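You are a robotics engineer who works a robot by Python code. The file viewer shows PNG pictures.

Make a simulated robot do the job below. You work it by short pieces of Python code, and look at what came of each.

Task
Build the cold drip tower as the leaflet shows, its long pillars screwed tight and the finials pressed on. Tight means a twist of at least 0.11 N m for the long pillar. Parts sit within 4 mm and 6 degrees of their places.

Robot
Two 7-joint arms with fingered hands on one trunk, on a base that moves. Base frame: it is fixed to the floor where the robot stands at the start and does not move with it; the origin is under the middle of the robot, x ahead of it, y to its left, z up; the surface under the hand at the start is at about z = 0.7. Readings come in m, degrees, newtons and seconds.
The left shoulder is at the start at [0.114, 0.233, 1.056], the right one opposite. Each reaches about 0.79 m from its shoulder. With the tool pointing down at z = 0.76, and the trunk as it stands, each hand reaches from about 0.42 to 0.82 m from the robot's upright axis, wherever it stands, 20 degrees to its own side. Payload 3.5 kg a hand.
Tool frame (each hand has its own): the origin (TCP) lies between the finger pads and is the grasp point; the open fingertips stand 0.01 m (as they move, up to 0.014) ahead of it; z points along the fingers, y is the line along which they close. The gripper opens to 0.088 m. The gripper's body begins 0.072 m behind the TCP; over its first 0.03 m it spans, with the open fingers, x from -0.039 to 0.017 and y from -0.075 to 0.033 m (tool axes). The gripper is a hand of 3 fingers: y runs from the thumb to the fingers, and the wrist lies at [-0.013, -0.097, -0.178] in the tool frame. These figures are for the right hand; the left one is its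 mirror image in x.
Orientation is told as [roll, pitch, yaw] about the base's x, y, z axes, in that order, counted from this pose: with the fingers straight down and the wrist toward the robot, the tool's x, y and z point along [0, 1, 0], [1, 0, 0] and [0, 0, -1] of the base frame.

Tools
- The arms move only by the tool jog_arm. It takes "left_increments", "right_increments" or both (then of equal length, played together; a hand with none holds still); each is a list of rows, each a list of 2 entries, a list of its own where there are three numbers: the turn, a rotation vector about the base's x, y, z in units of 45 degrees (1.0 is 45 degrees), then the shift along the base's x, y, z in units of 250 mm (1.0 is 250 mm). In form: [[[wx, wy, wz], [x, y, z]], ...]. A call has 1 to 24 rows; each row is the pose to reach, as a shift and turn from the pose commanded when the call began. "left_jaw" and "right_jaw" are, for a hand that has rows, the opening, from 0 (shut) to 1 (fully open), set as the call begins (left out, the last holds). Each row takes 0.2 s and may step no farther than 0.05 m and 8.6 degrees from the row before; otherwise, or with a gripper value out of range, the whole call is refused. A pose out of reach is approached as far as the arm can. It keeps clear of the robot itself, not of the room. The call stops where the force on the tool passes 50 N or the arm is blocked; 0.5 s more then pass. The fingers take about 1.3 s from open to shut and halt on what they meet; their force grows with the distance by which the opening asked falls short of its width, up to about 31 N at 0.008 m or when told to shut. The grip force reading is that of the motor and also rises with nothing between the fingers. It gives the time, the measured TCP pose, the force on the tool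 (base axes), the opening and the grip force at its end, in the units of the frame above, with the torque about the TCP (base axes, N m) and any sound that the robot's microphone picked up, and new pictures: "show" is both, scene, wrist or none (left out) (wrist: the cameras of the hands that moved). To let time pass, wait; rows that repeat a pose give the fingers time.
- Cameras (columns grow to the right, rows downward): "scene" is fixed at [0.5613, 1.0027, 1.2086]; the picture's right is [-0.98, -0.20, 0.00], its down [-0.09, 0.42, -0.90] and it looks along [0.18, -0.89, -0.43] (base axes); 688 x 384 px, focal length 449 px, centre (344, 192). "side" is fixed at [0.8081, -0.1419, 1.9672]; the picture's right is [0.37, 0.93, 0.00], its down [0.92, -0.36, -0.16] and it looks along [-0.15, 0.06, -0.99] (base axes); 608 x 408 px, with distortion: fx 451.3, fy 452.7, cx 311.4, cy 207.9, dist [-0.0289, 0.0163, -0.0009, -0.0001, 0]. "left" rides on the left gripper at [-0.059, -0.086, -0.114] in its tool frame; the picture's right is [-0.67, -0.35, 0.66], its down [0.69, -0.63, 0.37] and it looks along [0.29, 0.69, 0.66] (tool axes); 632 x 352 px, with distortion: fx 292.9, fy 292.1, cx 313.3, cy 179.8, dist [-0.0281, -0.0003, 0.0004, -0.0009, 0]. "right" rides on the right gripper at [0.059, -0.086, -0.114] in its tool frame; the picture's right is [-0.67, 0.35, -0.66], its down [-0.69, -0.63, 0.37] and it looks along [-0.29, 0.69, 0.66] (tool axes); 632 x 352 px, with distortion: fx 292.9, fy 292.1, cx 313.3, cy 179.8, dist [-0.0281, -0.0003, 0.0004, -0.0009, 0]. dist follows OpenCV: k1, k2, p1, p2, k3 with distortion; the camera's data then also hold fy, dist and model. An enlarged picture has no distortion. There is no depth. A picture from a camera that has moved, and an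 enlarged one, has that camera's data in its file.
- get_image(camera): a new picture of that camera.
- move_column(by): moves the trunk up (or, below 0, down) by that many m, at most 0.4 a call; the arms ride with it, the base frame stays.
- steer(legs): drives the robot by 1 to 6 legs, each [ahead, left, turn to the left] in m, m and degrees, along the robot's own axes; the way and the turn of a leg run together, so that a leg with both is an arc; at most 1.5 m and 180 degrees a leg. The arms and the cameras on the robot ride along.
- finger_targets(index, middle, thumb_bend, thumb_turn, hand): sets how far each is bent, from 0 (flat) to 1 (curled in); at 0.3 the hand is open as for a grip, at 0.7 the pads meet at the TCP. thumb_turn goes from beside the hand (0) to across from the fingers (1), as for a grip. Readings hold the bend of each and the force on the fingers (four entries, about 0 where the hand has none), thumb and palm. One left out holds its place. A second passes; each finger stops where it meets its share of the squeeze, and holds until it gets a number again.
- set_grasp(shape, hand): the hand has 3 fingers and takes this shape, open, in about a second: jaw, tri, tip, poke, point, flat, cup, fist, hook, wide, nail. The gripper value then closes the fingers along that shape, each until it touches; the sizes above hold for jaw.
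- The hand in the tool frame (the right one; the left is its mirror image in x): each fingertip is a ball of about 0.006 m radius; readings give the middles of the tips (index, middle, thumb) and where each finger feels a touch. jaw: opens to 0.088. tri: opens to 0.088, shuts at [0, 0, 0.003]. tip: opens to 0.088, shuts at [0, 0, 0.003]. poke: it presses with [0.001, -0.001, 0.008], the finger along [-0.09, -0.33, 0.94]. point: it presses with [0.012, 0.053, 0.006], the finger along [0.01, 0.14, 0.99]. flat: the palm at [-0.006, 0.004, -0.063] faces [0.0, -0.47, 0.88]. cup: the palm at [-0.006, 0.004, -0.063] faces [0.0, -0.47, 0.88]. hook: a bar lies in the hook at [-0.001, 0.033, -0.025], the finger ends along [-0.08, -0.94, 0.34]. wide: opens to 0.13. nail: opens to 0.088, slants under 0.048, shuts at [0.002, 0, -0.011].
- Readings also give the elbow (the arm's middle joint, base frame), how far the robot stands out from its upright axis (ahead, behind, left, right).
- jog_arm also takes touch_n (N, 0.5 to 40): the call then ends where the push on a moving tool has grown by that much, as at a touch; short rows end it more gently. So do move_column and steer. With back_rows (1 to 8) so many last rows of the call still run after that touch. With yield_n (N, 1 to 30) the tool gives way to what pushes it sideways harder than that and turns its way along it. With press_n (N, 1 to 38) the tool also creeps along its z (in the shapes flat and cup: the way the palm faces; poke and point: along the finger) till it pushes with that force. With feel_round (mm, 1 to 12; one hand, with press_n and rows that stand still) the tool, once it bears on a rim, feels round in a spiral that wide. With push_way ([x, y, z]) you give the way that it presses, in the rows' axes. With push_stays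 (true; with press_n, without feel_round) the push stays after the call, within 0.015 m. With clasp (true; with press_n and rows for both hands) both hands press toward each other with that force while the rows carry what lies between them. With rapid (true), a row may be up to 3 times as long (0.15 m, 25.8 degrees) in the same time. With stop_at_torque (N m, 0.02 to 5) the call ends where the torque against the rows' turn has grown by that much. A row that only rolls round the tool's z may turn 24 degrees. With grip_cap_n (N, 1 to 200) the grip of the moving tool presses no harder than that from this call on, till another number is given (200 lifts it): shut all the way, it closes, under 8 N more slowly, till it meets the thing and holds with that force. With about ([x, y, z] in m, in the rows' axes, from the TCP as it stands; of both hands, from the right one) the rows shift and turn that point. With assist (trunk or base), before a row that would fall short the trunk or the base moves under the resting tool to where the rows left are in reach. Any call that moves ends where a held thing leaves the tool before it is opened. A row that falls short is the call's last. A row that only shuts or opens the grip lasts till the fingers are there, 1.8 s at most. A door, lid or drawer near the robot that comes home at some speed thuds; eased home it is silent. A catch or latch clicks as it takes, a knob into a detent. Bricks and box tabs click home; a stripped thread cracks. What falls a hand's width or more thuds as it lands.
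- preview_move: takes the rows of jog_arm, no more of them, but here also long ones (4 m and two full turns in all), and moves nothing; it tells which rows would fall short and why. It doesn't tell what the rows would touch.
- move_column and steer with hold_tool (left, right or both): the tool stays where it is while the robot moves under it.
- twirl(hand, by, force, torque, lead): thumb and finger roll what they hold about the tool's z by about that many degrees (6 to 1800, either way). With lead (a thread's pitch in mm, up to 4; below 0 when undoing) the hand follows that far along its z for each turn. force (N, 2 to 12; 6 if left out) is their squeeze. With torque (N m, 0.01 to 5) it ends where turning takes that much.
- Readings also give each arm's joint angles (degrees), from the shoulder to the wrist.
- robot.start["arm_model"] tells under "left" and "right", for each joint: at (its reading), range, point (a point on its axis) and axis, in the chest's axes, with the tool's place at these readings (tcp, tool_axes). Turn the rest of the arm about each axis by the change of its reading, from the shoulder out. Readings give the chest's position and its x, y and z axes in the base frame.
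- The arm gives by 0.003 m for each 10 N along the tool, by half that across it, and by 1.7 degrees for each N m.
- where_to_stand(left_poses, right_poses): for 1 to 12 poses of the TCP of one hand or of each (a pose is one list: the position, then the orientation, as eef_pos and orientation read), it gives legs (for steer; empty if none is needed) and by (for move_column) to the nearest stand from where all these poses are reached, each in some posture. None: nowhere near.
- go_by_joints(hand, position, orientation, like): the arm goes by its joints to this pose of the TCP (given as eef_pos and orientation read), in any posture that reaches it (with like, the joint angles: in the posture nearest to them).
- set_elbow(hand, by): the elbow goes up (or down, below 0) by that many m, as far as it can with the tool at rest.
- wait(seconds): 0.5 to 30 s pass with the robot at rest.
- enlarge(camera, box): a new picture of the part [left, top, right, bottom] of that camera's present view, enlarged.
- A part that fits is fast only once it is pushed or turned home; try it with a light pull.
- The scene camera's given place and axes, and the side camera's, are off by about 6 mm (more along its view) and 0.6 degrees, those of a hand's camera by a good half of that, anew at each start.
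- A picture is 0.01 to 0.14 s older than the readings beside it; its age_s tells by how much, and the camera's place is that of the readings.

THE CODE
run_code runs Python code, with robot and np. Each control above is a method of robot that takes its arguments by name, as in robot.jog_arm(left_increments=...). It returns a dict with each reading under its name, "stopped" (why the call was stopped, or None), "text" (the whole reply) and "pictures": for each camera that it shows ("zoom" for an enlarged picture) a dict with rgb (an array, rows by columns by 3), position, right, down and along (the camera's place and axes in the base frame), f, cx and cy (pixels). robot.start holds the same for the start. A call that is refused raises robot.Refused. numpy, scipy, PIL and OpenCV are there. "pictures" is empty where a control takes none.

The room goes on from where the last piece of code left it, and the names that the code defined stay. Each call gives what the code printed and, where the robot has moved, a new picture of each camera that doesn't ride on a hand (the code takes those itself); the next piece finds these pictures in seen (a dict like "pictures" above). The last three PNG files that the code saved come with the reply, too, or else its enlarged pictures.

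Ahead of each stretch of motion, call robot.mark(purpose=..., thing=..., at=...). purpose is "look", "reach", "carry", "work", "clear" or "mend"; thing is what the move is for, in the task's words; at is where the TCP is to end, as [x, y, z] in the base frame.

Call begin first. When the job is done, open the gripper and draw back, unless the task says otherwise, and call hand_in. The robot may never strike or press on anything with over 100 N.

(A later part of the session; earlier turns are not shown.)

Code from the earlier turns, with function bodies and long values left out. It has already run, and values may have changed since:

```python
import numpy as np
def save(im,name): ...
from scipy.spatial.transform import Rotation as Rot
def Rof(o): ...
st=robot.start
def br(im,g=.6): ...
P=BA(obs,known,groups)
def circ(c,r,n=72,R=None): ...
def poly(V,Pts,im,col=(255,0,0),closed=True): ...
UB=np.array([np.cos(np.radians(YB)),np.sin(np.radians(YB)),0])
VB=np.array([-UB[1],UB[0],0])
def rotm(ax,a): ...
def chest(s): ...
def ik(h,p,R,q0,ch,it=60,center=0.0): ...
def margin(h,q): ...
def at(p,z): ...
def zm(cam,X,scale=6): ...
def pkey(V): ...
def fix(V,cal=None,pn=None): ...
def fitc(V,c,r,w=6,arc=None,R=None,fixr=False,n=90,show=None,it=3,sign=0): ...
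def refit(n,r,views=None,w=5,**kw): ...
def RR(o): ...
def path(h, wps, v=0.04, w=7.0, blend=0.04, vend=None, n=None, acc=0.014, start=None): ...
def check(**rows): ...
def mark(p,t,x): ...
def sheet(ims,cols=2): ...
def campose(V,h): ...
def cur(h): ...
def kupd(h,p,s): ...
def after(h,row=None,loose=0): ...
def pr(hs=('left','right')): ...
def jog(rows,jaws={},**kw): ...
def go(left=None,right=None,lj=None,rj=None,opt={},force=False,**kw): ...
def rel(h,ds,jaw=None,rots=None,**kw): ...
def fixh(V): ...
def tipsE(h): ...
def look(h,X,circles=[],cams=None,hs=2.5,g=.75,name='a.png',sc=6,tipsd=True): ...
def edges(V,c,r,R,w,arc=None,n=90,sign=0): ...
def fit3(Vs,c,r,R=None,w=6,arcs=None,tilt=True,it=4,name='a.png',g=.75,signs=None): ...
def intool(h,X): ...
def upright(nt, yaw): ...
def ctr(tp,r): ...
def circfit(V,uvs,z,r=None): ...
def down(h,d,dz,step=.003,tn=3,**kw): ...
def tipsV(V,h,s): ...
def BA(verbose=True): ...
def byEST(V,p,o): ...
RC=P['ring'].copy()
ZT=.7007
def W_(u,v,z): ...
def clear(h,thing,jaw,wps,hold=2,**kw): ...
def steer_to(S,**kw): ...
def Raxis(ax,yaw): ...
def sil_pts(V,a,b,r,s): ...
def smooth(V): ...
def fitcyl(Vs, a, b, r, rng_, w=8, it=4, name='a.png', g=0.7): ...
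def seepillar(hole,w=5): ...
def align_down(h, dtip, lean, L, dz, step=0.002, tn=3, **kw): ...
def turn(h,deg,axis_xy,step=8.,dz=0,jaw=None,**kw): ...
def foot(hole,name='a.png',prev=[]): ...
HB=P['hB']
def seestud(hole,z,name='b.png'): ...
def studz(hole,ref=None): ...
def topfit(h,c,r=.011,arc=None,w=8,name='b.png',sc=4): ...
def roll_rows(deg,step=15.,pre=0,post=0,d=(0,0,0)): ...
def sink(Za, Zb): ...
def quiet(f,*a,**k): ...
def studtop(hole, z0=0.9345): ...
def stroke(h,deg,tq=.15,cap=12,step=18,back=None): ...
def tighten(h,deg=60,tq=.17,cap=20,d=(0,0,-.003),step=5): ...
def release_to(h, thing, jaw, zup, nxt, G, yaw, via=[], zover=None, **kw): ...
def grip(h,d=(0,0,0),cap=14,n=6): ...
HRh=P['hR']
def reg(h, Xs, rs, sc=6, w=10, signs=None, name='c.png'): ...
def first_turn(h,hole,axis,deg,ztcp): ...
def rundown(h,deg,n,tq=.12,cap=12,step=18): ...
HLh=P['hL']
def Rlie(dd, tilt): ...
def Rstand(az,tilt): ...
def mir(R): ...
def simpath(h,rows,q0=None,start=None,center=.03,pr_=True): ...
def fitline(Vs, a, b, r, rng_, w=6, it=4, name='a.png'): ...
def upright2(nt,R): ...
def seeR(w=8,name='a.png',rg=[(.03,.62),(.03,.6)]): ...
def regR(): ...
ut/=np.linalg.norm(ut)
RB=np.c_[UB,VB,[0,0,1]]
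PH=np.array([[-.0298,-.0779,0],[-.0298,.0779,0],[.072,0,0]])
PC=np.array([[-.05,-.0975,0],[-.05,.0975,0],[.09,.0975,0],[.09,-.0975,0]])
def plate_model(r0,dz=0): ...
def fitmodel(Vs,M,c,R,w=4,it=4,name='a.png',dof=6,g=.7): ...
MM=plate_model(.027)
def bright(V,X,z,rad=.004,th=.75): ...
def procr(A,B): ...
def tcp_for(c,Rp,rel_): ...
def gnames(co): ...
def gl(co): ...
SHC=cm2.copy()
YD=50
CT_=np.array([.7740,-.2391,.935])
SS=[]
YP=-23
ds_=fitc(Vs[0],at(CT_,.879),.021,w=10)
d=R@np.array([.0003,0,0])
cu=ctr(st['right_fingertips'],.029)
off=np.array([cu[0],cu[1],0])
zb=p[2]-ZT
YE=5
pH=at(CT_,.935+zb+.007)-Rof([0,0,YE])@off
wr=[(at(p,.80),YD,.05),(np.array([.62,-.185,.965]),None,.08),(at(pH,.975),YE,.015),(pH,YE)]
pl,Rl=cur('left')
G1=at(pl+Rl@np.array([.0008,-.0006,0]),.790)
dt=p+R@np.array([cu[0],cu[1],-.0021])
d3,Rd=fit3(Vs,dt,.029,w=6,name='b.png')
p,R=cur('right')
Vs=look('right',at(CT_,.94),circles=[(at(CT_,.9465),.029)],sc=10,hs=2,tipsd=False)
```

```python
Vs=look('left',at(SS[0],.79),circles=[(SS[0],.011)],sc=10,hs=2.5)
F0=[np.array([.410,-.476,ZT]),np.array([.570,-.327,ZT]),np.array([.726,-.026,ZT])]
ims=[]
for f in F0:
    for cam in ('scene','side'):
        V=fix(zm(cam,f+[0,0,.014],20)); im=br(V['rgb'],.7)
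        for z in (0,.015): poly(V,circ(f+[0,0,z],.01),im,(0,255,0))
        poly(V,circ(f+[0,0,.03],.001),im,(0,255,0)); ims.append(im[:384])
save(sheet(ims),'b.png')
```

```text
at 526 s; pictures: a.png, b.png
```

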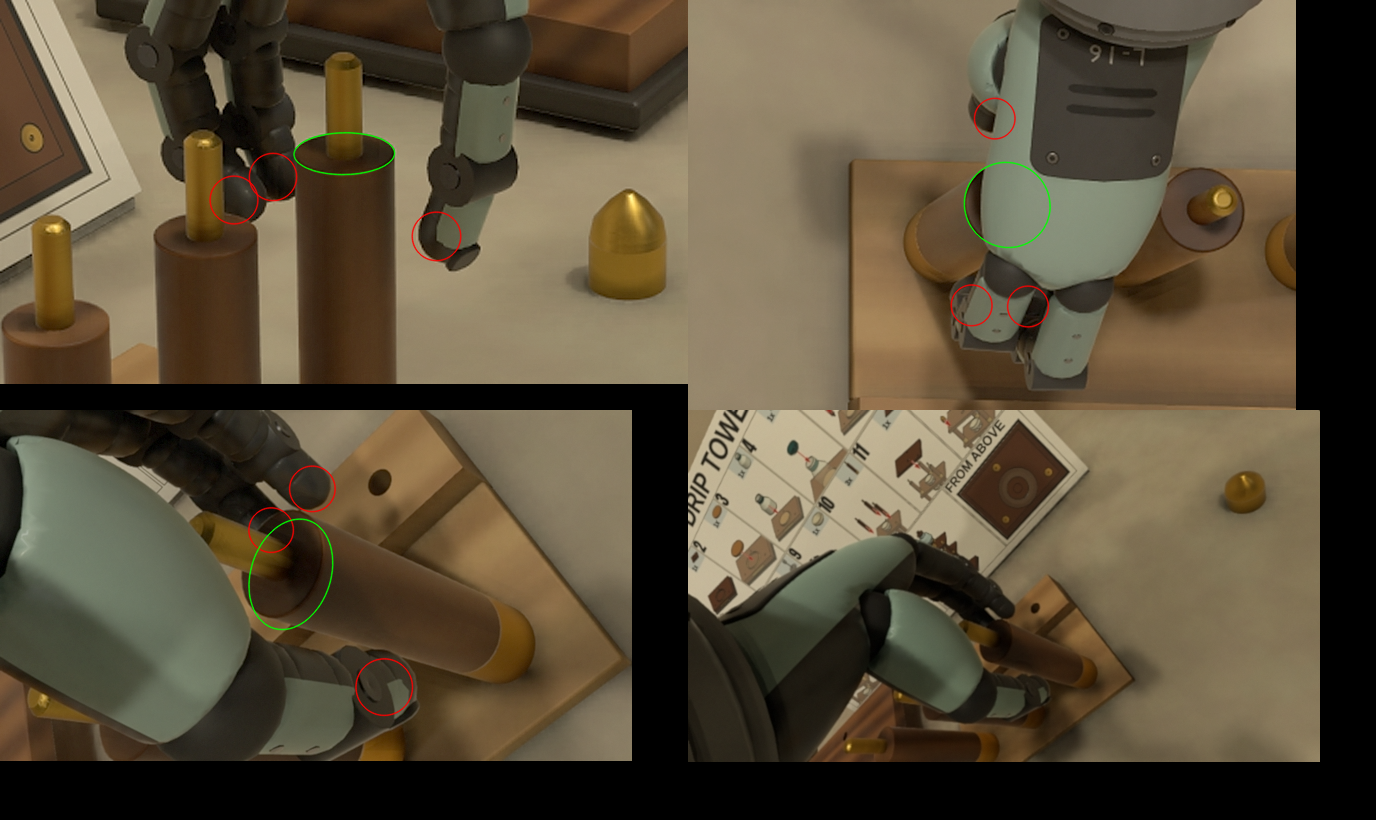

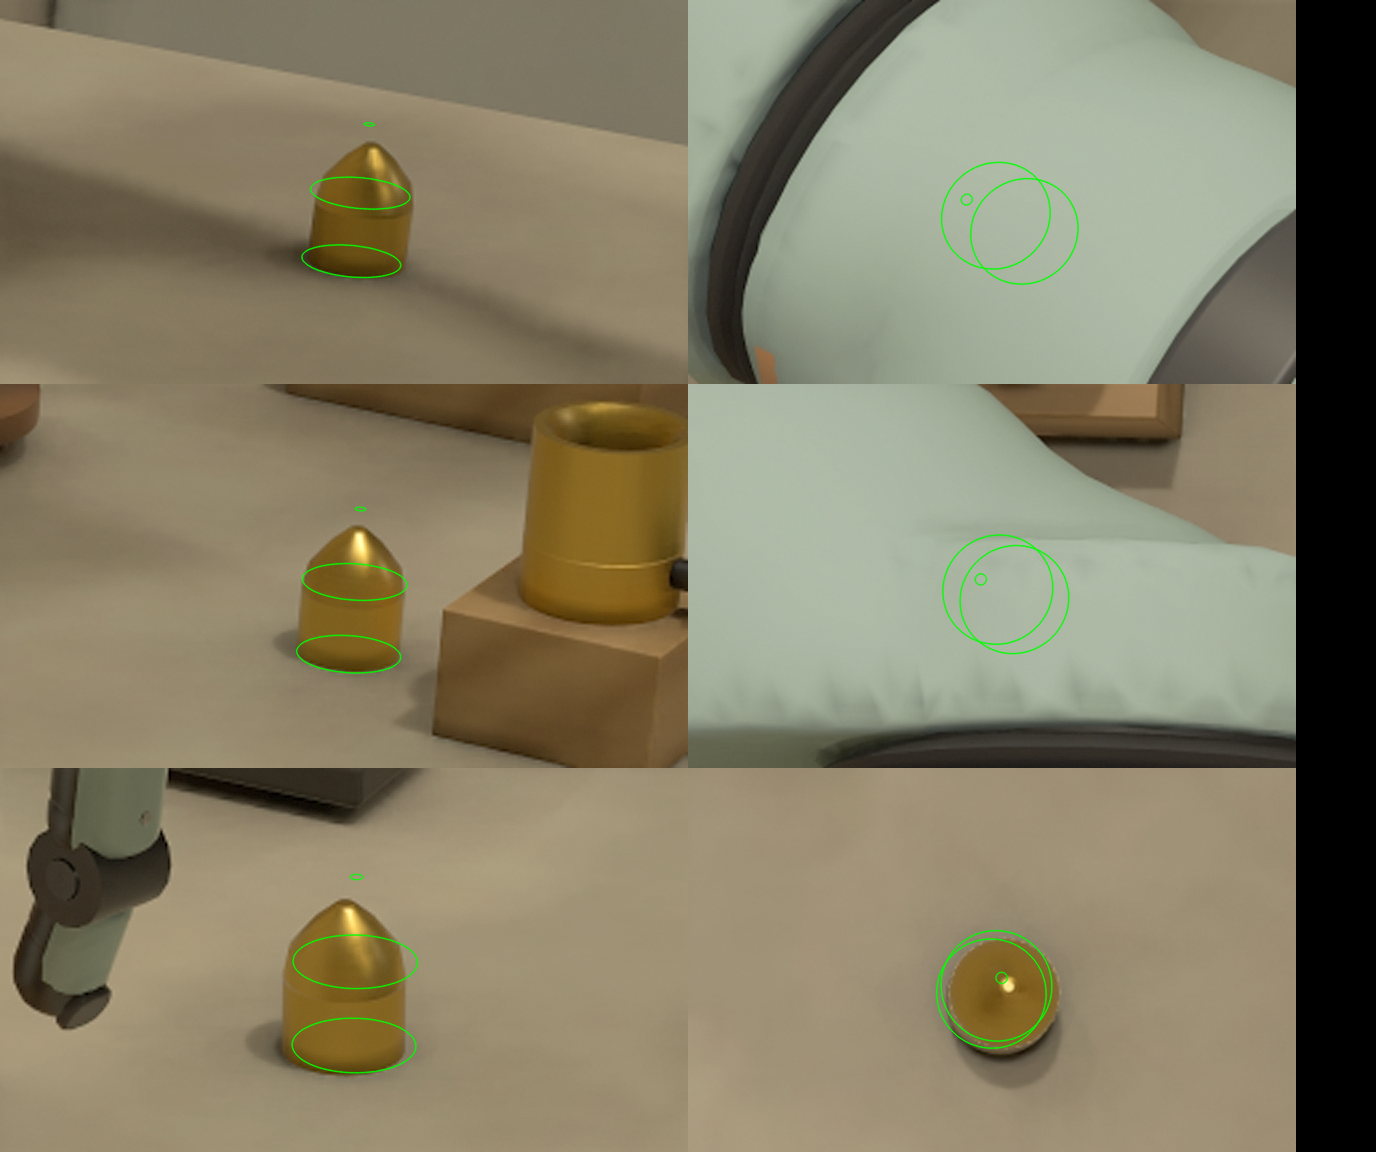

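```python
F0=[np.array([.4088,-.4765,ZT]),np.array([.5700,-.327,ZT]),np.array([.7275,-.0248,ZT])]
SH_=[HRh,HLh,HB]
tk=[('right','f1',at(F0[0],.712),(-60,-40,-20,0)),('right','f2',at(F0[1],.712),(20,40,60)),('left','f3',at(F0[2],.712),(-25,-45,-60)),('right','f3',at(F0[2],.712),(0,20)),
('left','sp hR',at(HRh,1.03),(-25,-45)),('left','sp hB',at(HB,1.03),(-25,-45)),('left','top pick',at(P['t0']+ut*.049,.736),(-23,)),('left','top put',at(RC+UB*.049,1.055),(-16.7,)),
('right','fin hR',at(HRh,1.05),(-15,20)),('right','fin hB',at(HB,1.05),(-15,20)),('left','fin hL',at(HLh,1.05),(-25,)),
('right','valve',at(P['valvetop'],.752),(-23,20,67)),('right','valve put',at(RC,1.08),(-17,26,73)),('right','globe',at(P['globetop'],.825),(-40,-20,10)),('right','globe put',at(RC,1.19),(-15,15)),('right','lid',at(P['lidknob'],.73),(-20,10)),('right','lid put',at(RC,1.21),(-15,15))]
c_,Rch=chest(st)
for h,nm,X,yws in tk:
    for yw in yws:
        s=''
        for dz in (0,.08,.16):
            best_=None
            for q0 in ([105,45,-72,84,97,-74,70],[70,100,-90,125,60,-40,70],[60,50,-75,125,60,-70,70]):
                q,e,pt=ik(h,X,Rof([0,0,yw]),q0,(c_+[0,0,dz],Rch),it=90,center=.08); m=margin(h,q).min()
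                if best_ is None or (e<1e-3,m)>(best_[1]<1e-3,best_[2]): best_=(q,e,m,pt)
            q,e,m,pt=best_; s+=' | e%.0f q4 %3.0f q6 %4.0f m%3.0f ez %.2f'%(e*1e3,q[3],q[5],m,pt[3][2])
        print('%-5s %-9s %4d'%(h,nm,yw),s)
```

```text
right f1         -60  | e0 q4 133 q6  -81 m 11 ez 1.04 | e0 q4 121 q6  -78 m 23 ez 1.05 | e0 q4 106 q6  -71 m 38 ez 1.06
right f1         -40  | e0 q4 131 q6  -57 m 13 ez 1.07 | e0 q4 120 q6  -56 m 24 ez 1.08 | e0 q4 105 q6  -50 m 39 ez 1.09
right f1         -20  | e0 q4 127 q6  -33 m 17 ez 1.09 | e0 q4 116 q6  -33 m 28 ez 1.09 | e0 q4 101 q6  -29 m 43 ez 1.10
right f1           0  | e0 q4 121 q6  -12 m 23 ez 1.10 | e0 q4 110 q6  -12 m 34 ez 1.10 | e0 q4  96 q6   -9 m 48 ez 1.11
right f2          20  | e0 q4 116 q6  -42 m 28 ez 0.99 | e0 q4 105 q6  -34 m 39 ez 1.03 | e0 q4  90 q6  -24 m 54 ez 1.06
right f2          40  | e0 q4 109 q6  -38 m 35 ez 1.00 | e0 q4  98 q6  -29 m 46 ez 1.04 | e0 q4  83 q6  -20 m 61 ez 1.08
right f2          60  | e0 q4 100 q6  -56 m 44 ez 0.97 | e0 q4  90 q6  -50 m 49 ez 1.01 | e0 q4  74 q6  -49 m 48 ez 1.04
left  f3         -25  | e0 q4 119 q6  -91 m 25 ez 0.93 | e0 q4 108 q6  -81 m 36 ez 0.96 | e0 q4  93 q6  -68 m 51 ez 1.00
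left  f3         -45  | e0 q4 118 q6  -69 m 26 ez 0.95 | e0 q4 107 q6  -60 m 37 ez 0.98 | e0 q4  93 q6  -49 m 51 ez 1.02
left  f3         -60  | e0 q4 116 q6  -54 m 28 ez 0.97 | e0 q4 105 q6  -46 m 39 ez 1.00 | e0 q4  90 q6  -35 m 54 ez 1.04
right f3           0  | e0 q4  80 q6  -73 m 33 ez 0.98 | e0 q4  67 q6  -65 m 27 ez 1.00 | e0 q4  46 q6  -51 m 18 ez 1.03
right f3          20  | e0 q4  80 q6  -59 m 37 ez 0.97 | e0 q4  68 q6  -49 m 32 ez 1.00 | e0 q4  47 q6  -35 m 22 ez 1.04
left  sp hR      -25  | e0 q4  60 q6  -98 m 43 ez 1.17 | e0 q4  67 q6  -92 m 43 ez 1.21 | e0 q4  68 q6  -86 m 40 ez 1.25
left  sp hR      -45  | e0 q4  65 q6  -88 m 48 ez 1.16 | e0 q4  71 q6  -81 m 48 ez 1.20 | e0 q4  72 q6  -75 m 46 ez 1.23
left  sp hB      -25  | e0 q4  44 q6  -90 m 42 ez 1.15 | e0 q4  53 q6  -83 m 48 ez 1.19 | e0 q4  54 q6  -76 m 47 ez 1.23
left  sp hB      -45  | e0 q4  46 q6  -82 m 44 ez 1.14 | e0 q4  54 q6  -73 m 52 ez 1.18 | e0 q4  56 q6  -65 m 50 ez 1.22
left  top pick   -23  | e0 q4  71 q6  -29 m 43 ez 1.04 | e0 q4  59 q6  -25 m 41 ez 1.06 | e0 q4  36 q6  -31 m 34 ez 1.06
left  top put    -16  | e0 q4  48 q6 -100 m 46 ez 1.17 | e0 q4  58 q6  -92 m 49 ez 1.21 | e0 q4  61 q6  -85 m 48 ez 1.25
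right fin hR     -15  | e0 q4  90 q6 -100 m 54 ez 1.14 | e0 q4  96 q6  -94 m 48 ez 1.17 | e0 q4  99 q6  -88 m 45 ez 1.20
right fin hR      20  | e0 q4  83 q6  -87 m 45 ez 1.13 | e0 q4  89 q6  -77 m 55 ez 1.17 | e0 q4  92 q6  -68 m 52 ez 1.21
right fin hB     -15  | e0 q4  47 q6  -87 m 45 ez 1.16 | e0 q4  56 q6  -79 m 54 ez 1.20 | e0 q4  59 q6  -72 m 52 ez 1.24
right fin hB      20  | e0 q4  34 q6  -84 m 32 ez 1.14 | e0 q4  47 q6  -73 m 45 ez 1.18 | e0 q4  50 q6  -63 m 48 ez 1.22
left  fin hL     -25  | e0 q4  92 q6 -111 m 52 ez 1.15 | e0 q4  98 q6 -107 m 46 ez 1.18 | e0 q4 100 q6 -103 m 44 ez 1.20
right valve      -23  | e0 q4 138 q6  -98 m  6 ez 0.95 | e0 q4 128 q6  -88 m 16 ez 0.99 | e0 q4 114 q6  -77 m 30 ez 1.02
right valve       20  | e0 q4 131 q6  -49 m 13 ez 1.02 | e0 q4 122 q6  -42 m 22 ez 1.05 | e0 q4 108 q6  -34 m 36 ez 1.08
right valve       67  | e0 q4 114 q6  -58 m 30 ez 1.00 | e0 q4 106 q6  -51 m 38 ez 1.04 | e0 q4  93 q6  -46 m 51 ez 1.08
right valve put  -17  | e0 q4  73 q6 -105 m 53 ez 1.16 | e0 q4  81 q6 -100 m 62 ez 1.19 | e0 q4  85 q6  -94 m 59 ez 1.22
right valve put   26  | e0 q4  65 q6  -93 m 45 ez 1.14 | e0 q4  74 q6  -82 m 52 ez 1.18 | e0 q4  78 q6  -73 m 61 ez 1.22
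right valve put   73  | e5 q4  16 q6 -127 m 14 ez 1.16 | e0 q4  37 q6 -117 m 29 ez 1.17 | e0 q4  45 q6 -105 m 32 ez 1.20
right globe      -40  | e0 q4 119 q6  -72 m 25 ez 1.07 | e0 q4 114 q6  -67 m 30 ez 1.10 | e0 q4 105 q6  -61 m 39 ez 1.13
right globe      -20  | e0 q4 116 q6  -51 m 28 ez 1.09 | e0 q4 111 q6  -45 m 33 ez 1.12 | e0 q4 102 q6  -40 m 42 ez 1.15
right globe       10  | e0 q4 106 q6  -41 m 38 ez 1.09 | e0 q4 101 q6  -30 m 43 ez 1.14 | e0 q4  92 q6  -21 m 52 ez 1.17
right globe put  -15  | e0 q4  51 q6 -112 m 40 ez 1.22 | e0 q4  69 q6 -106 m 50 ez 1.25 | e0 q4  79 q6 -100 m 60 ez 1.29
right globe put   15  | e0 q4  45 q6 -106 m 43 ez 1.21 | e0 q4  64 q6  -96 m 48 ez 1.24 | e0 q4  75 q6  -86 m 56 ez 1.28
right lid        -20  | e0 q4  94 q6  -62 m 50 ez 0.97 | e0 q4  84 q6  -53 m 60 ez 1.01 | e0 q4  69 q6  -41 m 67 ez 1.05
right lid         10  | e0 q4  86 q6  -42 m 58 ez 0.99 | e0 q4  76 q6  -32 m 68 ez 1.04 | e0 q4  59 q6  -22 m 57 ez 1.07
right lid put    -15  | e0 q4  44 q6 -114 m 38 ez 1.23 | e0 q4  65 q6 -107 m 47 ez 1.27 | e0 q4  77 q6 -102 m 57 ez 1.30
right lid put     15  | e0 q4  37 q6 -106 m 35 ez 1.23 | e0 q4  61 q6  -99 m 46 ez 1.25 | e0 q4  73 q6  -88 m 53 ez 1.29
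at 526 s; pictures: none, as the robot has not moved
```

```python
p,R=cur('right'); up=at(p,.975)
mark('clear','dish',up)
rows=[[[0,0,0],[0,0,0]]]*3+path('right',[(up,None)],v=.03,acc=.02,vend=.03)
jog({'right':rows},{'right':.8})
YF=50; Gf=at(F0[1],.712)+Rof([0,0,YF])@np.array([.001,0,0])
wr=[(np.array([.64,-.31,.965]),None,.07),(at(Gf,.82),YF,.05),(at(Gf,.745),YF)]
mark('reach','finial',Gf)
go(right=wr,rj=.38)
cs=topfit('left',SS[0],w=10)
V=fix(zm('side',at(CT_,.946),14)); im=br(V['rgb'],.8); print('dish',fitc(V,at(CT_,.9465),.029,w=5,show=im)[0]-CT_); save(im,'c.png')
Vs=look('left',at(SS[0],.79),circles=[(SS[0],.011)],sc=10,hs=2.5)
```

```text
t 528.9 stopped: None {}
  right [0.7761, -0.2391, 0.9751] [0.1, -0.3, 5.0] F [-0.7, -0.5, 0.1] M [-0.01, -0.02, -0.04] open 0.0698 grip 0.0 [0.1, 0.1, 0.1, 0.0, 0.0, 0.0] q [108, 45, -71, 83, 100, -76, 57]
  EST right [ 0.7763 -0.2395  0.9747] [ 0.07 -0.32  4.99] innov [ 0.3 -0.1 -0.5] sd [0.7 0.7 0.8]
rows 13 t 531.8 stopped: None {}
  right [0.5653, -0.3268, 0.7458] [0.1, 0.0, 50.0] F [0.6, 0.6, -0.3] M [-0.01, -0.02, -0.01] open 0.0333 grip 0.1 [0.1, 0.1, 0.1, 0.0, 0.0, 0.0] q [61, 72, -60, 110, 109, -52, -19]
  EST right [ 0.5677 -0.3266  0.7451] [ 0.05  0.08 49.86] innov [-3.1 -0.4  0.2] sd [0.8 0.8 0.8]
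seen-expected [ 3.4 -0.1  0. ] in tool [  2.1   2.9 -10.6] res 0.27
dish [-0.00085886  0.00078199  0.0115    ]
at 532 s; pictures: scene, side, b.png, c.png, a.png
```

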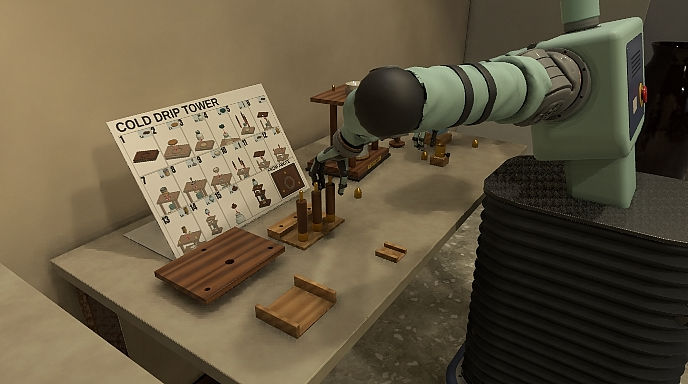

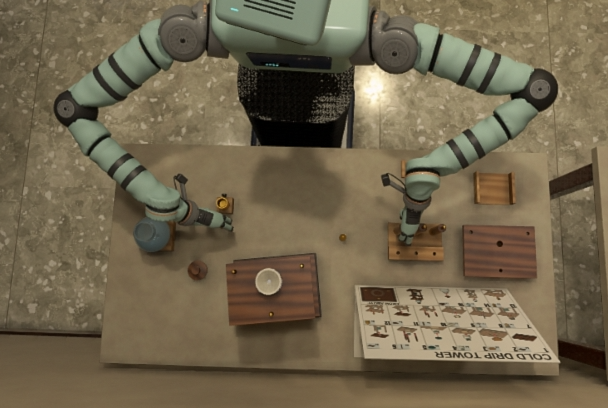

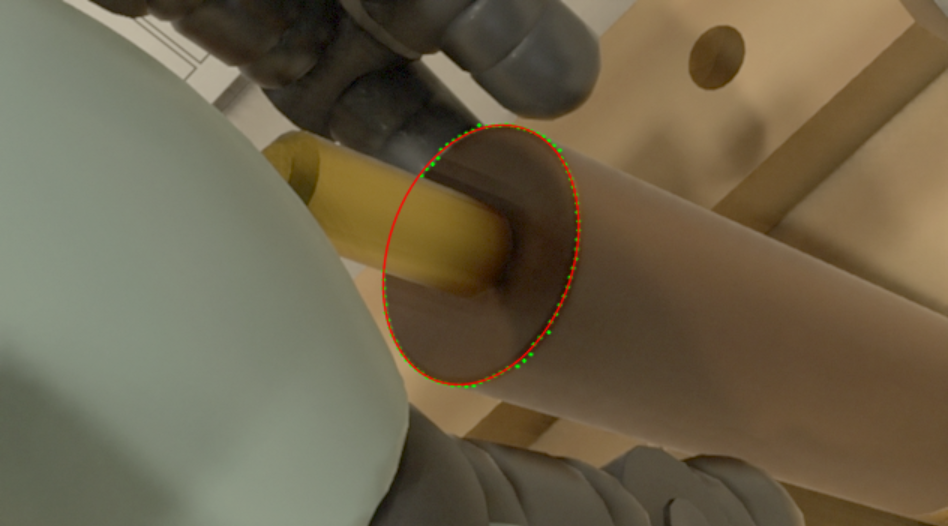

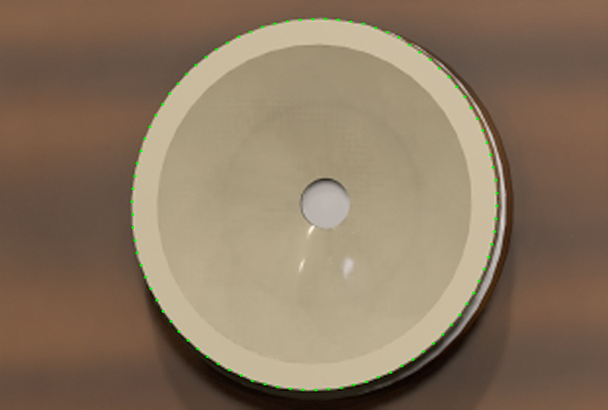

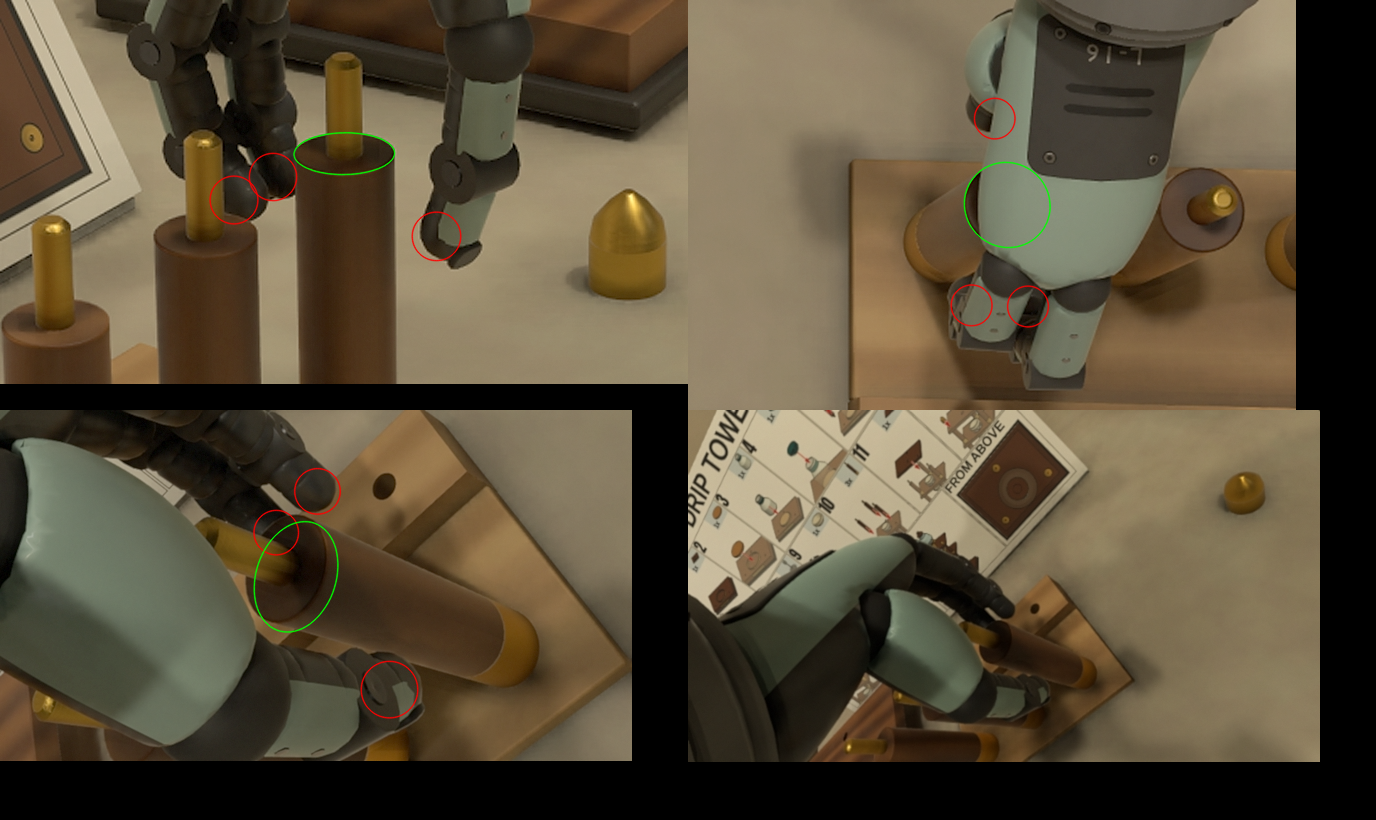

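```python
p,R=cur('left'); d=R@np.array([.0008,.0018,0]); d[2]=0
mark('reach','short pillar',p+d)
grip('left',d,cap=10,n=7); cu=ctr(st['left_fingertips'],.011); print(cu,st.get('left_touch'))
# stud tops over the shelf, for aiming
STm=[]
ims=[]
for H_ in (HRh,HLh,HB):
    V=fix(zm('side',at(H_,.93),24)); im=br(V['rgb'],.7); c_=fitc(V,at(H_,.9305)+[-.0005,-.0004,0],.004,w=10,fixr=True,show=im,it=4)[0]; poly(V,circ(c_,.004),im); STm.append(c_); ims.append(im); print((c_-at(H_,.9305))*1e3)
save(sheet(ims),'a.png')
```

```text
t 533.7 stopped: None {'left_mean force': [-0.05, -0.12, 0.25], 'left_touch': [[-0.0034, 0.0088, 0.003], [0.0071, 0.009, 0.0033], [0.0007, -0.0104, 0.002]], 'right_mean force': [0.01, 0.03, -0.12]}
  left [0.7658, 0.1226, 0.7893] [0.0, 0.2, -22.8] F [0.1, -0.4, 0.2] M [0.01, -0.05, -0.01] open 0.0155 grip 8.0 [4.9, 2.7, 0.0, 0.0, 7.2, 0.0] q [56, 93, -60, 132, 60, -66, 94]
  EST left [0.7675 0.1225 0.7895] [ -0.07   0.17 -22.84] innov [-1.  -1.3 -0.7] sd [0.6 0.6 0.6]
  tips [[-0.006, 0.0118, 0.0033], [0.0087, 0.0124, 0.0025], [-0.0005, -0.0156, 0.0026]]
[ 0.0018794  -0.00087038  0.01492057] [[-0.0034, 0.0088, 0.003], [0.0071, 0.009, 0.0033], [0.0007, -0.0104, 0.002]]
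[-0.12273817  0.8506226   0.        ]
[0.17884097 0.90142505 0.        ]
[ 1.71463359 -1.18790131  0.        ]
at 534 s; pictures: scene, side, a.png
```

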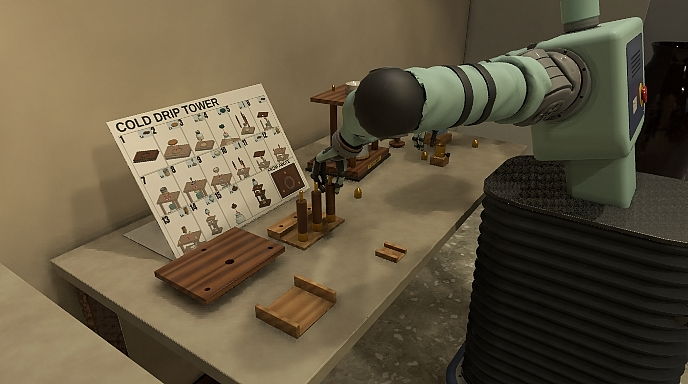

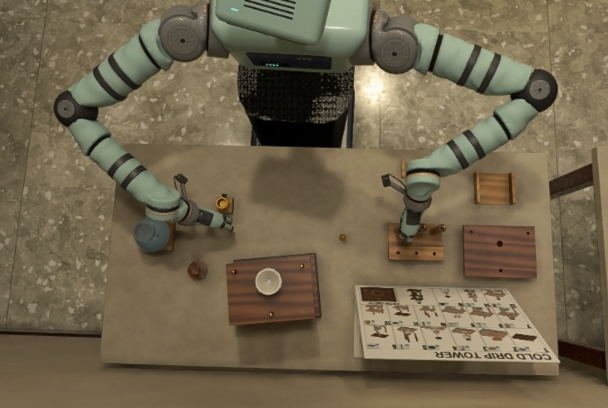

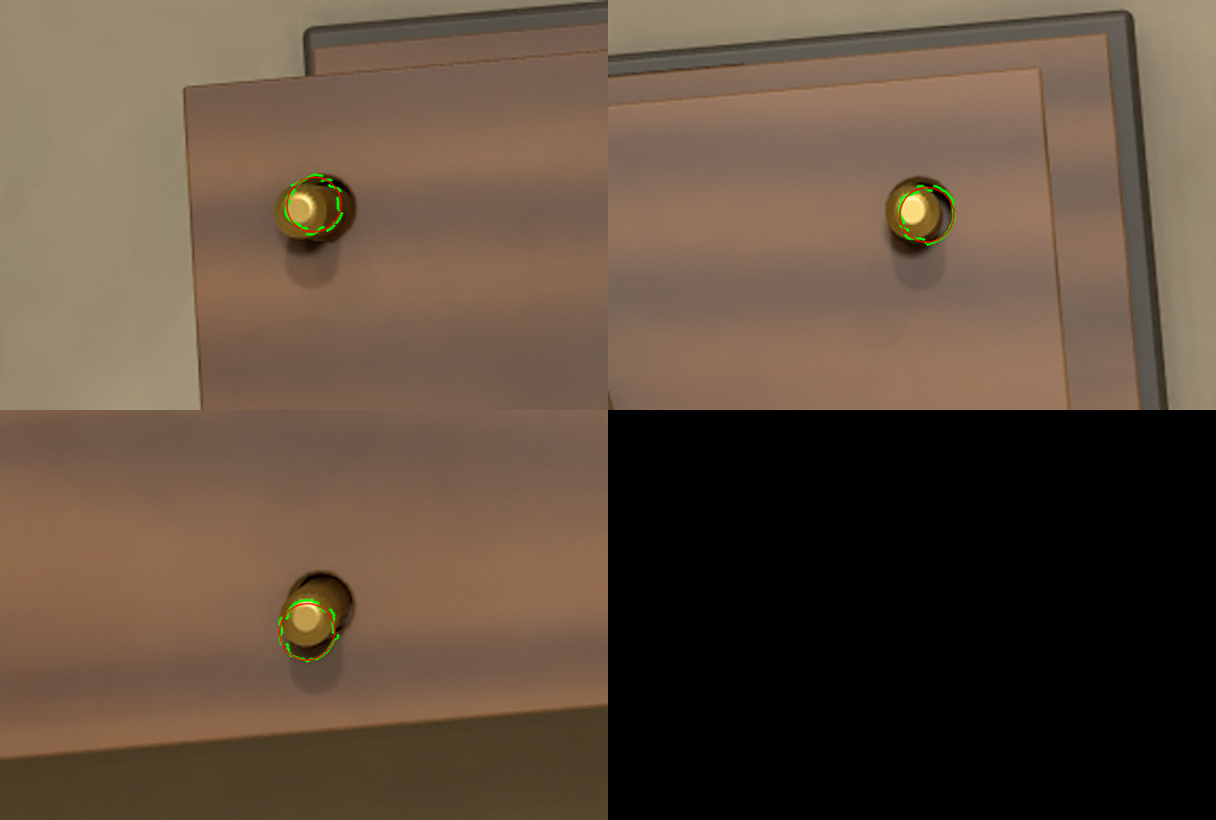

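```python
def studxy(X,z,show=None):
    V=fix(zm('side',at(X,z),24)); b=bright(V,X,z,rad=.005,th=.7); im=br(V['rgb'],.8)
    c_=fitc(V,b,.002,w=4,show=im,it=3,sign=-1); poly(V,circ(c_[0],.004),im); poly(V,circ(c_[0],c_[1]),im)
    if show is not None: show.append(im[120:290,200:400])
    return c_[0]
ims=[]; STm=np.array([studxy(H_,.9325,ims) for H_ in (HRh,HLh,HB)]); print(STm,(STm-np.array([HRh,HLh,HB]))[:,:2]*1e3); save(np.hstack(ims),'c.png'); procr(PH,STm)
def carry_sp(i,yaw=-25):
    p,R=cur('left'); cu=ctr(st['left_fingertips'],.011); off=np.array([cu[0],cu[1],0]); Lb=p[2]-.709
    pH=at(STm[i],.9325+.008+Lb)-Rof([0,0,yaw])@off
    mid={0:[(W_(.715,.26,1.045),None,.08)],2:[(W_(.80,.30,1.06),None,.08),(at(pH,1.05)+VB*.05,yaw,.03)],1:[]}[i]
    wl=[(at(p,p[2]+.13),None,.06)]+mid+[(at(pH,1.045 if i!=2 else 1.04),yaw,.03 if i==1 else .012),(pH,yaw)]
    return wl,pH,off,Lb
wl,pH,off,Lb=carry_sp(0)
rows=path('left',wl,v=.038,acc=.009); print(len(rows),check(left=path('left',wl,n=24))); o=simpath('left',rows,pr_=False)
for q,e,pt,pp,RR_ in o: print((RB.T@(pp-at(SHC,Lb))).round(3),end=' ')
```

```text
[[ 0.72341403 -0.30624669  0.9325    ]
 [ 0.76723633 -0.15684253  0.9325    ]
 [ 0.84281414 -0.26008609  0.9325    ]] [[-0.27852801 -1.01300769]
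 [-1.37035435 -0.84092149]
 [-0.84498403 -0.16672569]]
yaw -16.34 res [[-0.1, -0.0], [-0.1, 0.1], [0.1, -0.1]]
22 True
[-0.11   0.345  0.715] [-0.11   0.345  0.729] [-0.11   0.345  0.752] [-0.11   0.345  0.783] [-0.109  0.339  0.819] [-0.105  0.322  0.852] [-0.099  0.297  0.877] [-0.091  0.269  0.9  ] [-0.084  0.24   0.923] [-0.077  0.209  0.941] [-0.071  0.176  0.955] [-0.064  0.14   0.962] [-0.058  0.104  0.964] [-0.052  0.068  0.964] [-0.046  0.031  0.964] [-0.041 -0.002  0.964] [-0.036 -0.031  0.964] [-0.033 -0.055  0.964] [-0.03  -0.073  0.964] [-0.029 -0.081  0.953] [-0.029 -0.081  0.944] [-0.029 -0.081  0.94 ]
at 534 s; pictures: scene, side, c.png
```

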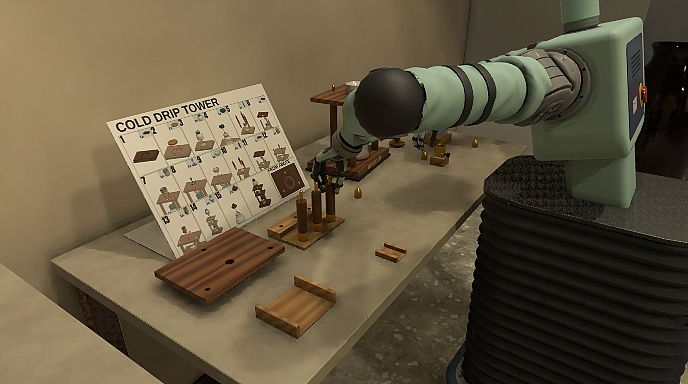

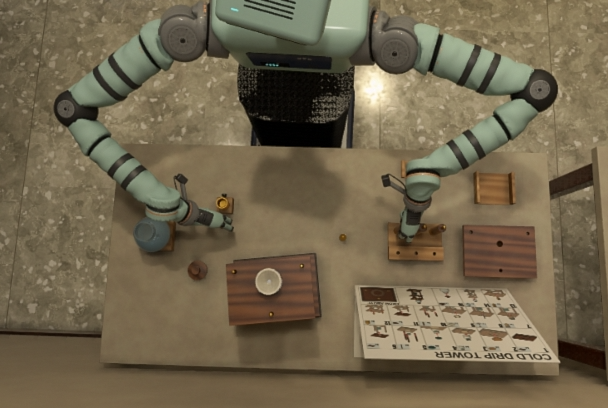

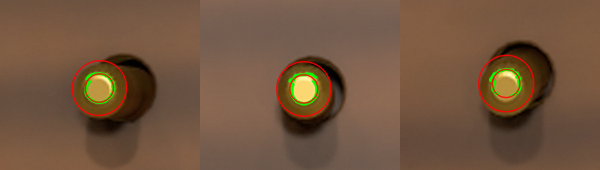

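```python
STm=STm+np.array([.0002,0,0])
mark('carry','short pillar',at(pH,.917+Lb))
go(left=wl,opt={'v':.038,'acc':.009}); print(st['left_fingertips'], ctr(st['left_fingertips'],.011))
def see_sp(i,off,Lb,a0=None,b0=None):
    p,R=cur('left'); a=p+R@(off+[0,0,Lb]) if a0 is None else a0; b=p+R@(off+[0,0,.012]) if b0 is None else b0
    Vz=[zm('scene',at(STm[i],.972),9),fixh(zm('left',(a*.7+b*.3),2.6))]
    a,b=fitcyl(Vz,a,b,.011,[(0.02,.95),(0.02,.75)],w=10,it=5,name=None)
    ims=[]
    for V in Vz:
        W=fix(V); im=br(V['rgb'],.65); Rp=Rot.align_vectors([b-a],[[0,0,1]])[0].as_matrix()
        poly(W,circ(a,.011,R=Rp),im); poly(W,circ(b,.011,R=Rp),im); poly(W,circ(at(STm[i],.931),.004),im,(0,255,0)); poly(W,circ(at(STm[i],.917),.004),im,(0,255,0)); ims.append(im)
    save(sheet(ims),'a.png'); lean=(b-a)/np.linalg.norm(b-a); print('foot-stud',((a-STm[i])*1e3).round(1),'lean',lean.round(3))
    return a,b,lean,Vz
a,b,lean,Vz=see_sp(0,off,Lb)
```

```text
rows 22 t 539.1 stopped: None {'left_touch': [[-0.0035, 0.0091, 0.0034], [0.0067, 0.0092, 0.0029], [0.0011, -0.0115, 0.0017]]}
  left [0.7215, -0.3061, 1.022] [0.4, -0.3, -25.0] F [0.3, 0.3, -1.0] M [0.0, -0.03, -0.01] open 0.0143 grip 10.0 [6.1, 4.2, 0.0, 0.0, 8.5, 0.0] q [119, 18, -66, 62, 98, -108, 102]
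  EST left [ 0.7224 -0.3075  1.0215] [  0.25  -0.2  -25.1 ] innov [-1.8  1.3  0.8] sd [0.8 0.8 0.8]
[[-0.0061, 0.0115, 0.0026], [0.0087, 0.0124, 0.0025], [-0.0004, -0.0156, 0.0019]] [ 0.00208314 -0.00092827  0.01488038]
axis [ 0.7219 -0.3039  0.941 ] [ 0.7216 -0.3056  1.0095] res 0.25
foot-stud [-1.7  2.3  8.5] lean [-0.005 -0.025  1.   ]
at 539 s; pictures: scene, side, a.png
```

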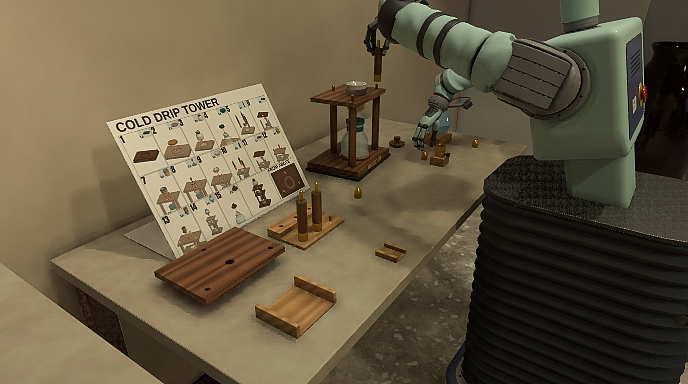

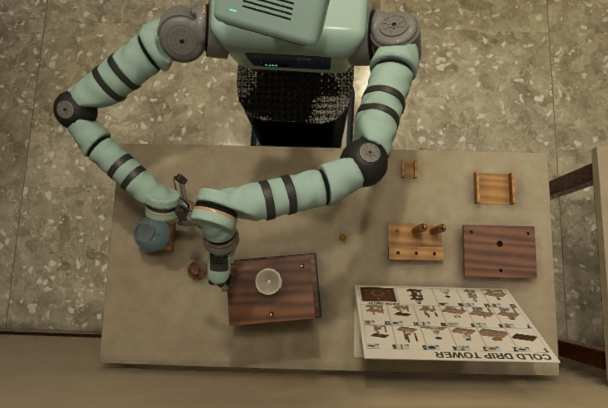

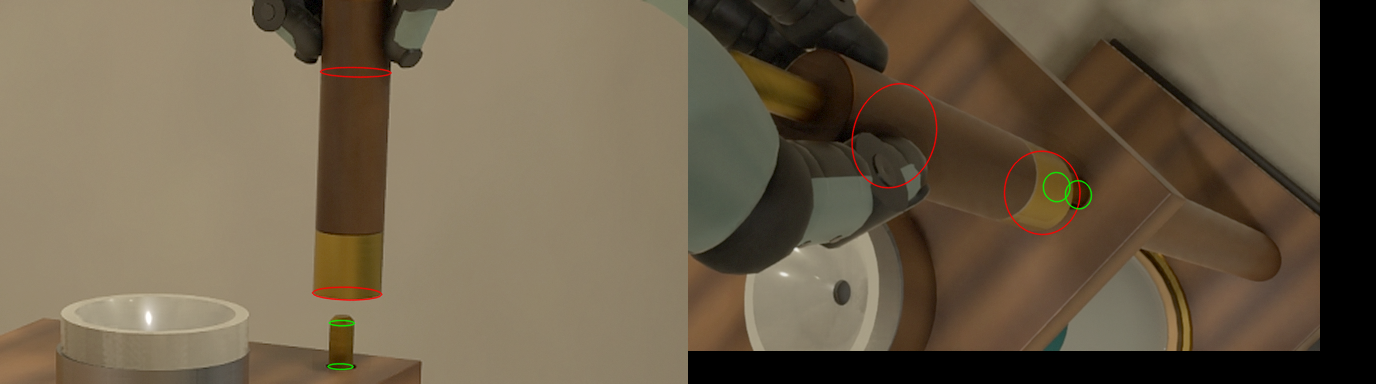

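```python
Vh=fixh(zm('left',at(STm[0],.945),5)); W=fix(Vh); im=br(Vh['rgb'],.65); im0=im.copy()
poly(W,circ(a,.011),im); poly(W,circ(at(STm[0],.917),.0049),im,(0,255,0)); poly(W,circ(at(a,.961),.011),im)
Rsh=rotm([0,0,1],np.radians(-16.43)); poly(W,SHC+PC[[0,1,2,3,0]]@Rsh.T,im,(0,255,0))
save(sheet([im0,im]),'a.png')
Vq=fix(fixh(zm('left',at(STm[0],.925),1.5))); cq,Rq=fitmodel([Vq],MM,SHC,Rsh,name='b.png',w=5); print(cq-SHC)
```

```text
pose [ 0.7709 -0.2407  0.92  ] rpy [ -0.22  -0.6  -16.25] res 0.2
[-0.00299748 -0.00137672  0.00294034]
at 539 s; pictures: a.png, b.png
```

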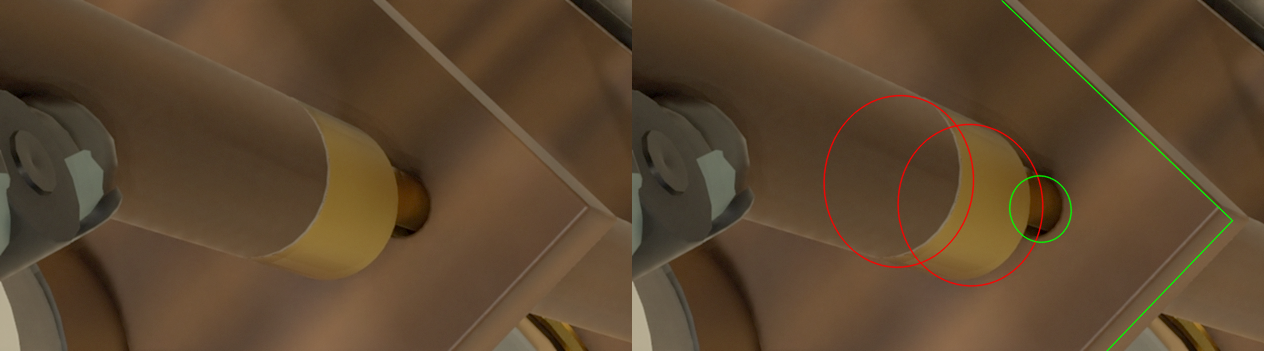

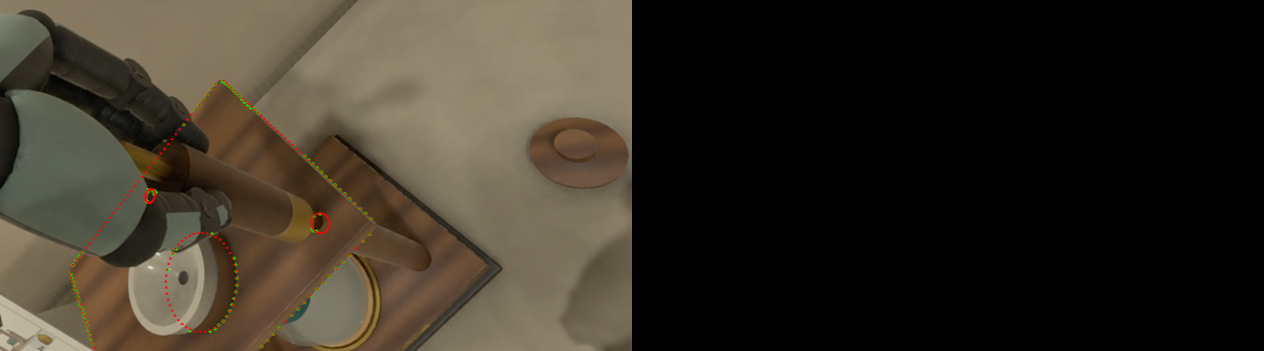

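```python
p,R=cur('left'); mark('carry','short pillar',at(p+[.0017,-.001,0],.917+Lb))
align_down('left',(.0017,-.0022),lean,Lb,.026,step=.0026,tn=3)
def see_seat(i,z=.93):
    p,R=cur('left'); ims=[]
    for V in (zm('scene',at(STm[i],.965),8),fixh(zm('left',at(STm[i],z),3.5))):
        W=fix(V); im=br(V['rgb'],.65); poly(W,circ(at(STm[i],.917),.011),im,(0,255,0)); poly(W,circ(at(STm[i],1.0085),.011),im,(0,255,0)); ims.append(im)
    save(sheet(ims),'a.png')
see_seat(0)
```

```text
t 542.0 stopped: stopped in row 11 (left hand): the force on the tool changed by as much as was asked; the commanded pose now lies on the row's line, as far along as the tool got {'left_touch': [[-0.0041, 0.0073, 0.0037], [0.0078, 0.009, 0.0026], [0.0007, -0.0118, 0.0027]], 'stopped in row 11 (left hand)': "the force on the tool changed by as much as was asked; the commanded pose now lies on the row's line, as far along as the tool got"}
  left [0.7236, -0.3071, 0.9982] [-1.3, -0.1, -25.0] F [-0.4, -0.4, 0.8] M [0.0, -0.01, 0.02] open 0.0146 grip 9.6 [6.5, 4.3, 0.1, 0.0, 9.0, 0.1] q [116, 19, -66, 65, 95, -105, 103]
  EST left [ 0.7245 -0.3078  0.9979] [ -1.34  -0.12 -25.15] innov [-0.  -0.1  2.4] sd [0.8 0.8 1.1]
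at 542 s; pictures: scene, side, a.png
```

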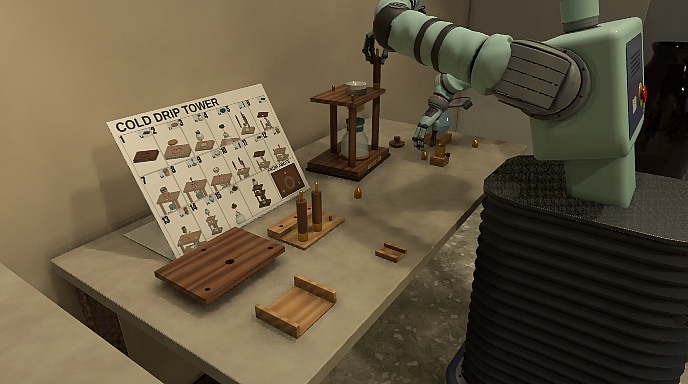

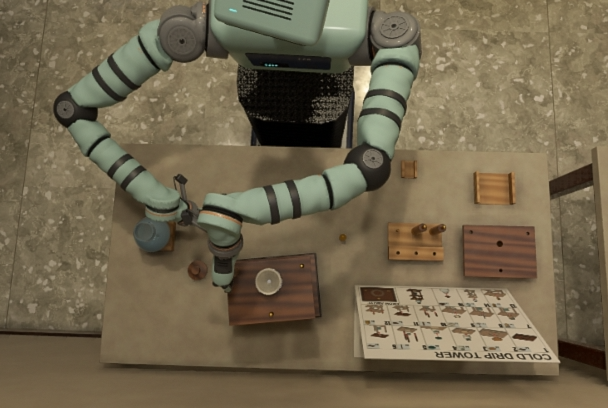

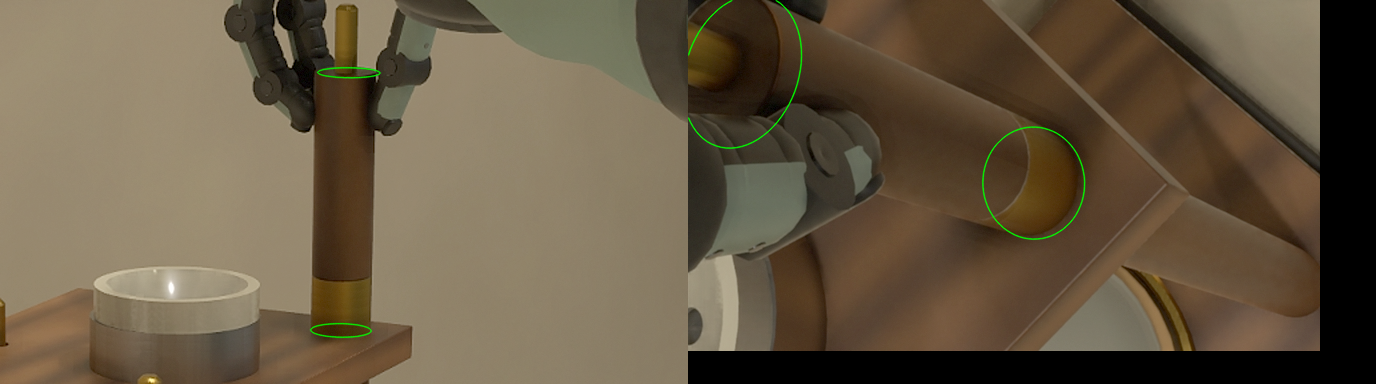

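```python
def next_sp(j,via):
    p,R=cur('left'); up=at(p,1.055)
    mark('clear','short pillar',up)
    rows=[[[0,0,0],[0,0,0]]]*3+path('left',[(up,None)],v=.03,acc=.02,vend=.03)
    quiet(jog,{'left':rows},{'left':.42})
    G=at(SS[j],.790)-Rof([0,0,YP])@np.array([.0013,0,0])
    mark('reach','short pillar',G)
    go(left=via+[(at(G,.90),YP,.05),(G,YP)],opt={'v':.045})
    cs=topfit('left',SS[j],w=10)
    look('left',at(SS[j],.79),circles=[(SS[j],.011)],sc=10,hs=2.5)
    return cs
cs=next_sp(1,[(np.array([.765,-.02,1.04]),None,.1)])
```

```text
rows 18 t 549.7 stopped: None {}
  left [0.7851, 0.1692, 0.7916] [-0.2, -0.1, -22.9] F [0.1, -1.0, 0.0] M [-0.01, 0.01, 0.01] open 0.0358 grip 0.1 [0.0, 0.1, 0.1, 0.1, 0.0, 0.0] q [56, 103, -62, 130, 59, -51, 85]
  EST left [0.7849 0.169  0.7911] [ -0.23  -0.1  -23.03] innov [0.1 0.6 1.7] sd [0.9 0.9 0.9]
seen-expected [ 1.3 -1.1  0. ] in tool [ 0.4  1.7 -9. ] res 0.72
at 550 s; pictures: scene, side, b.png, a.png
```

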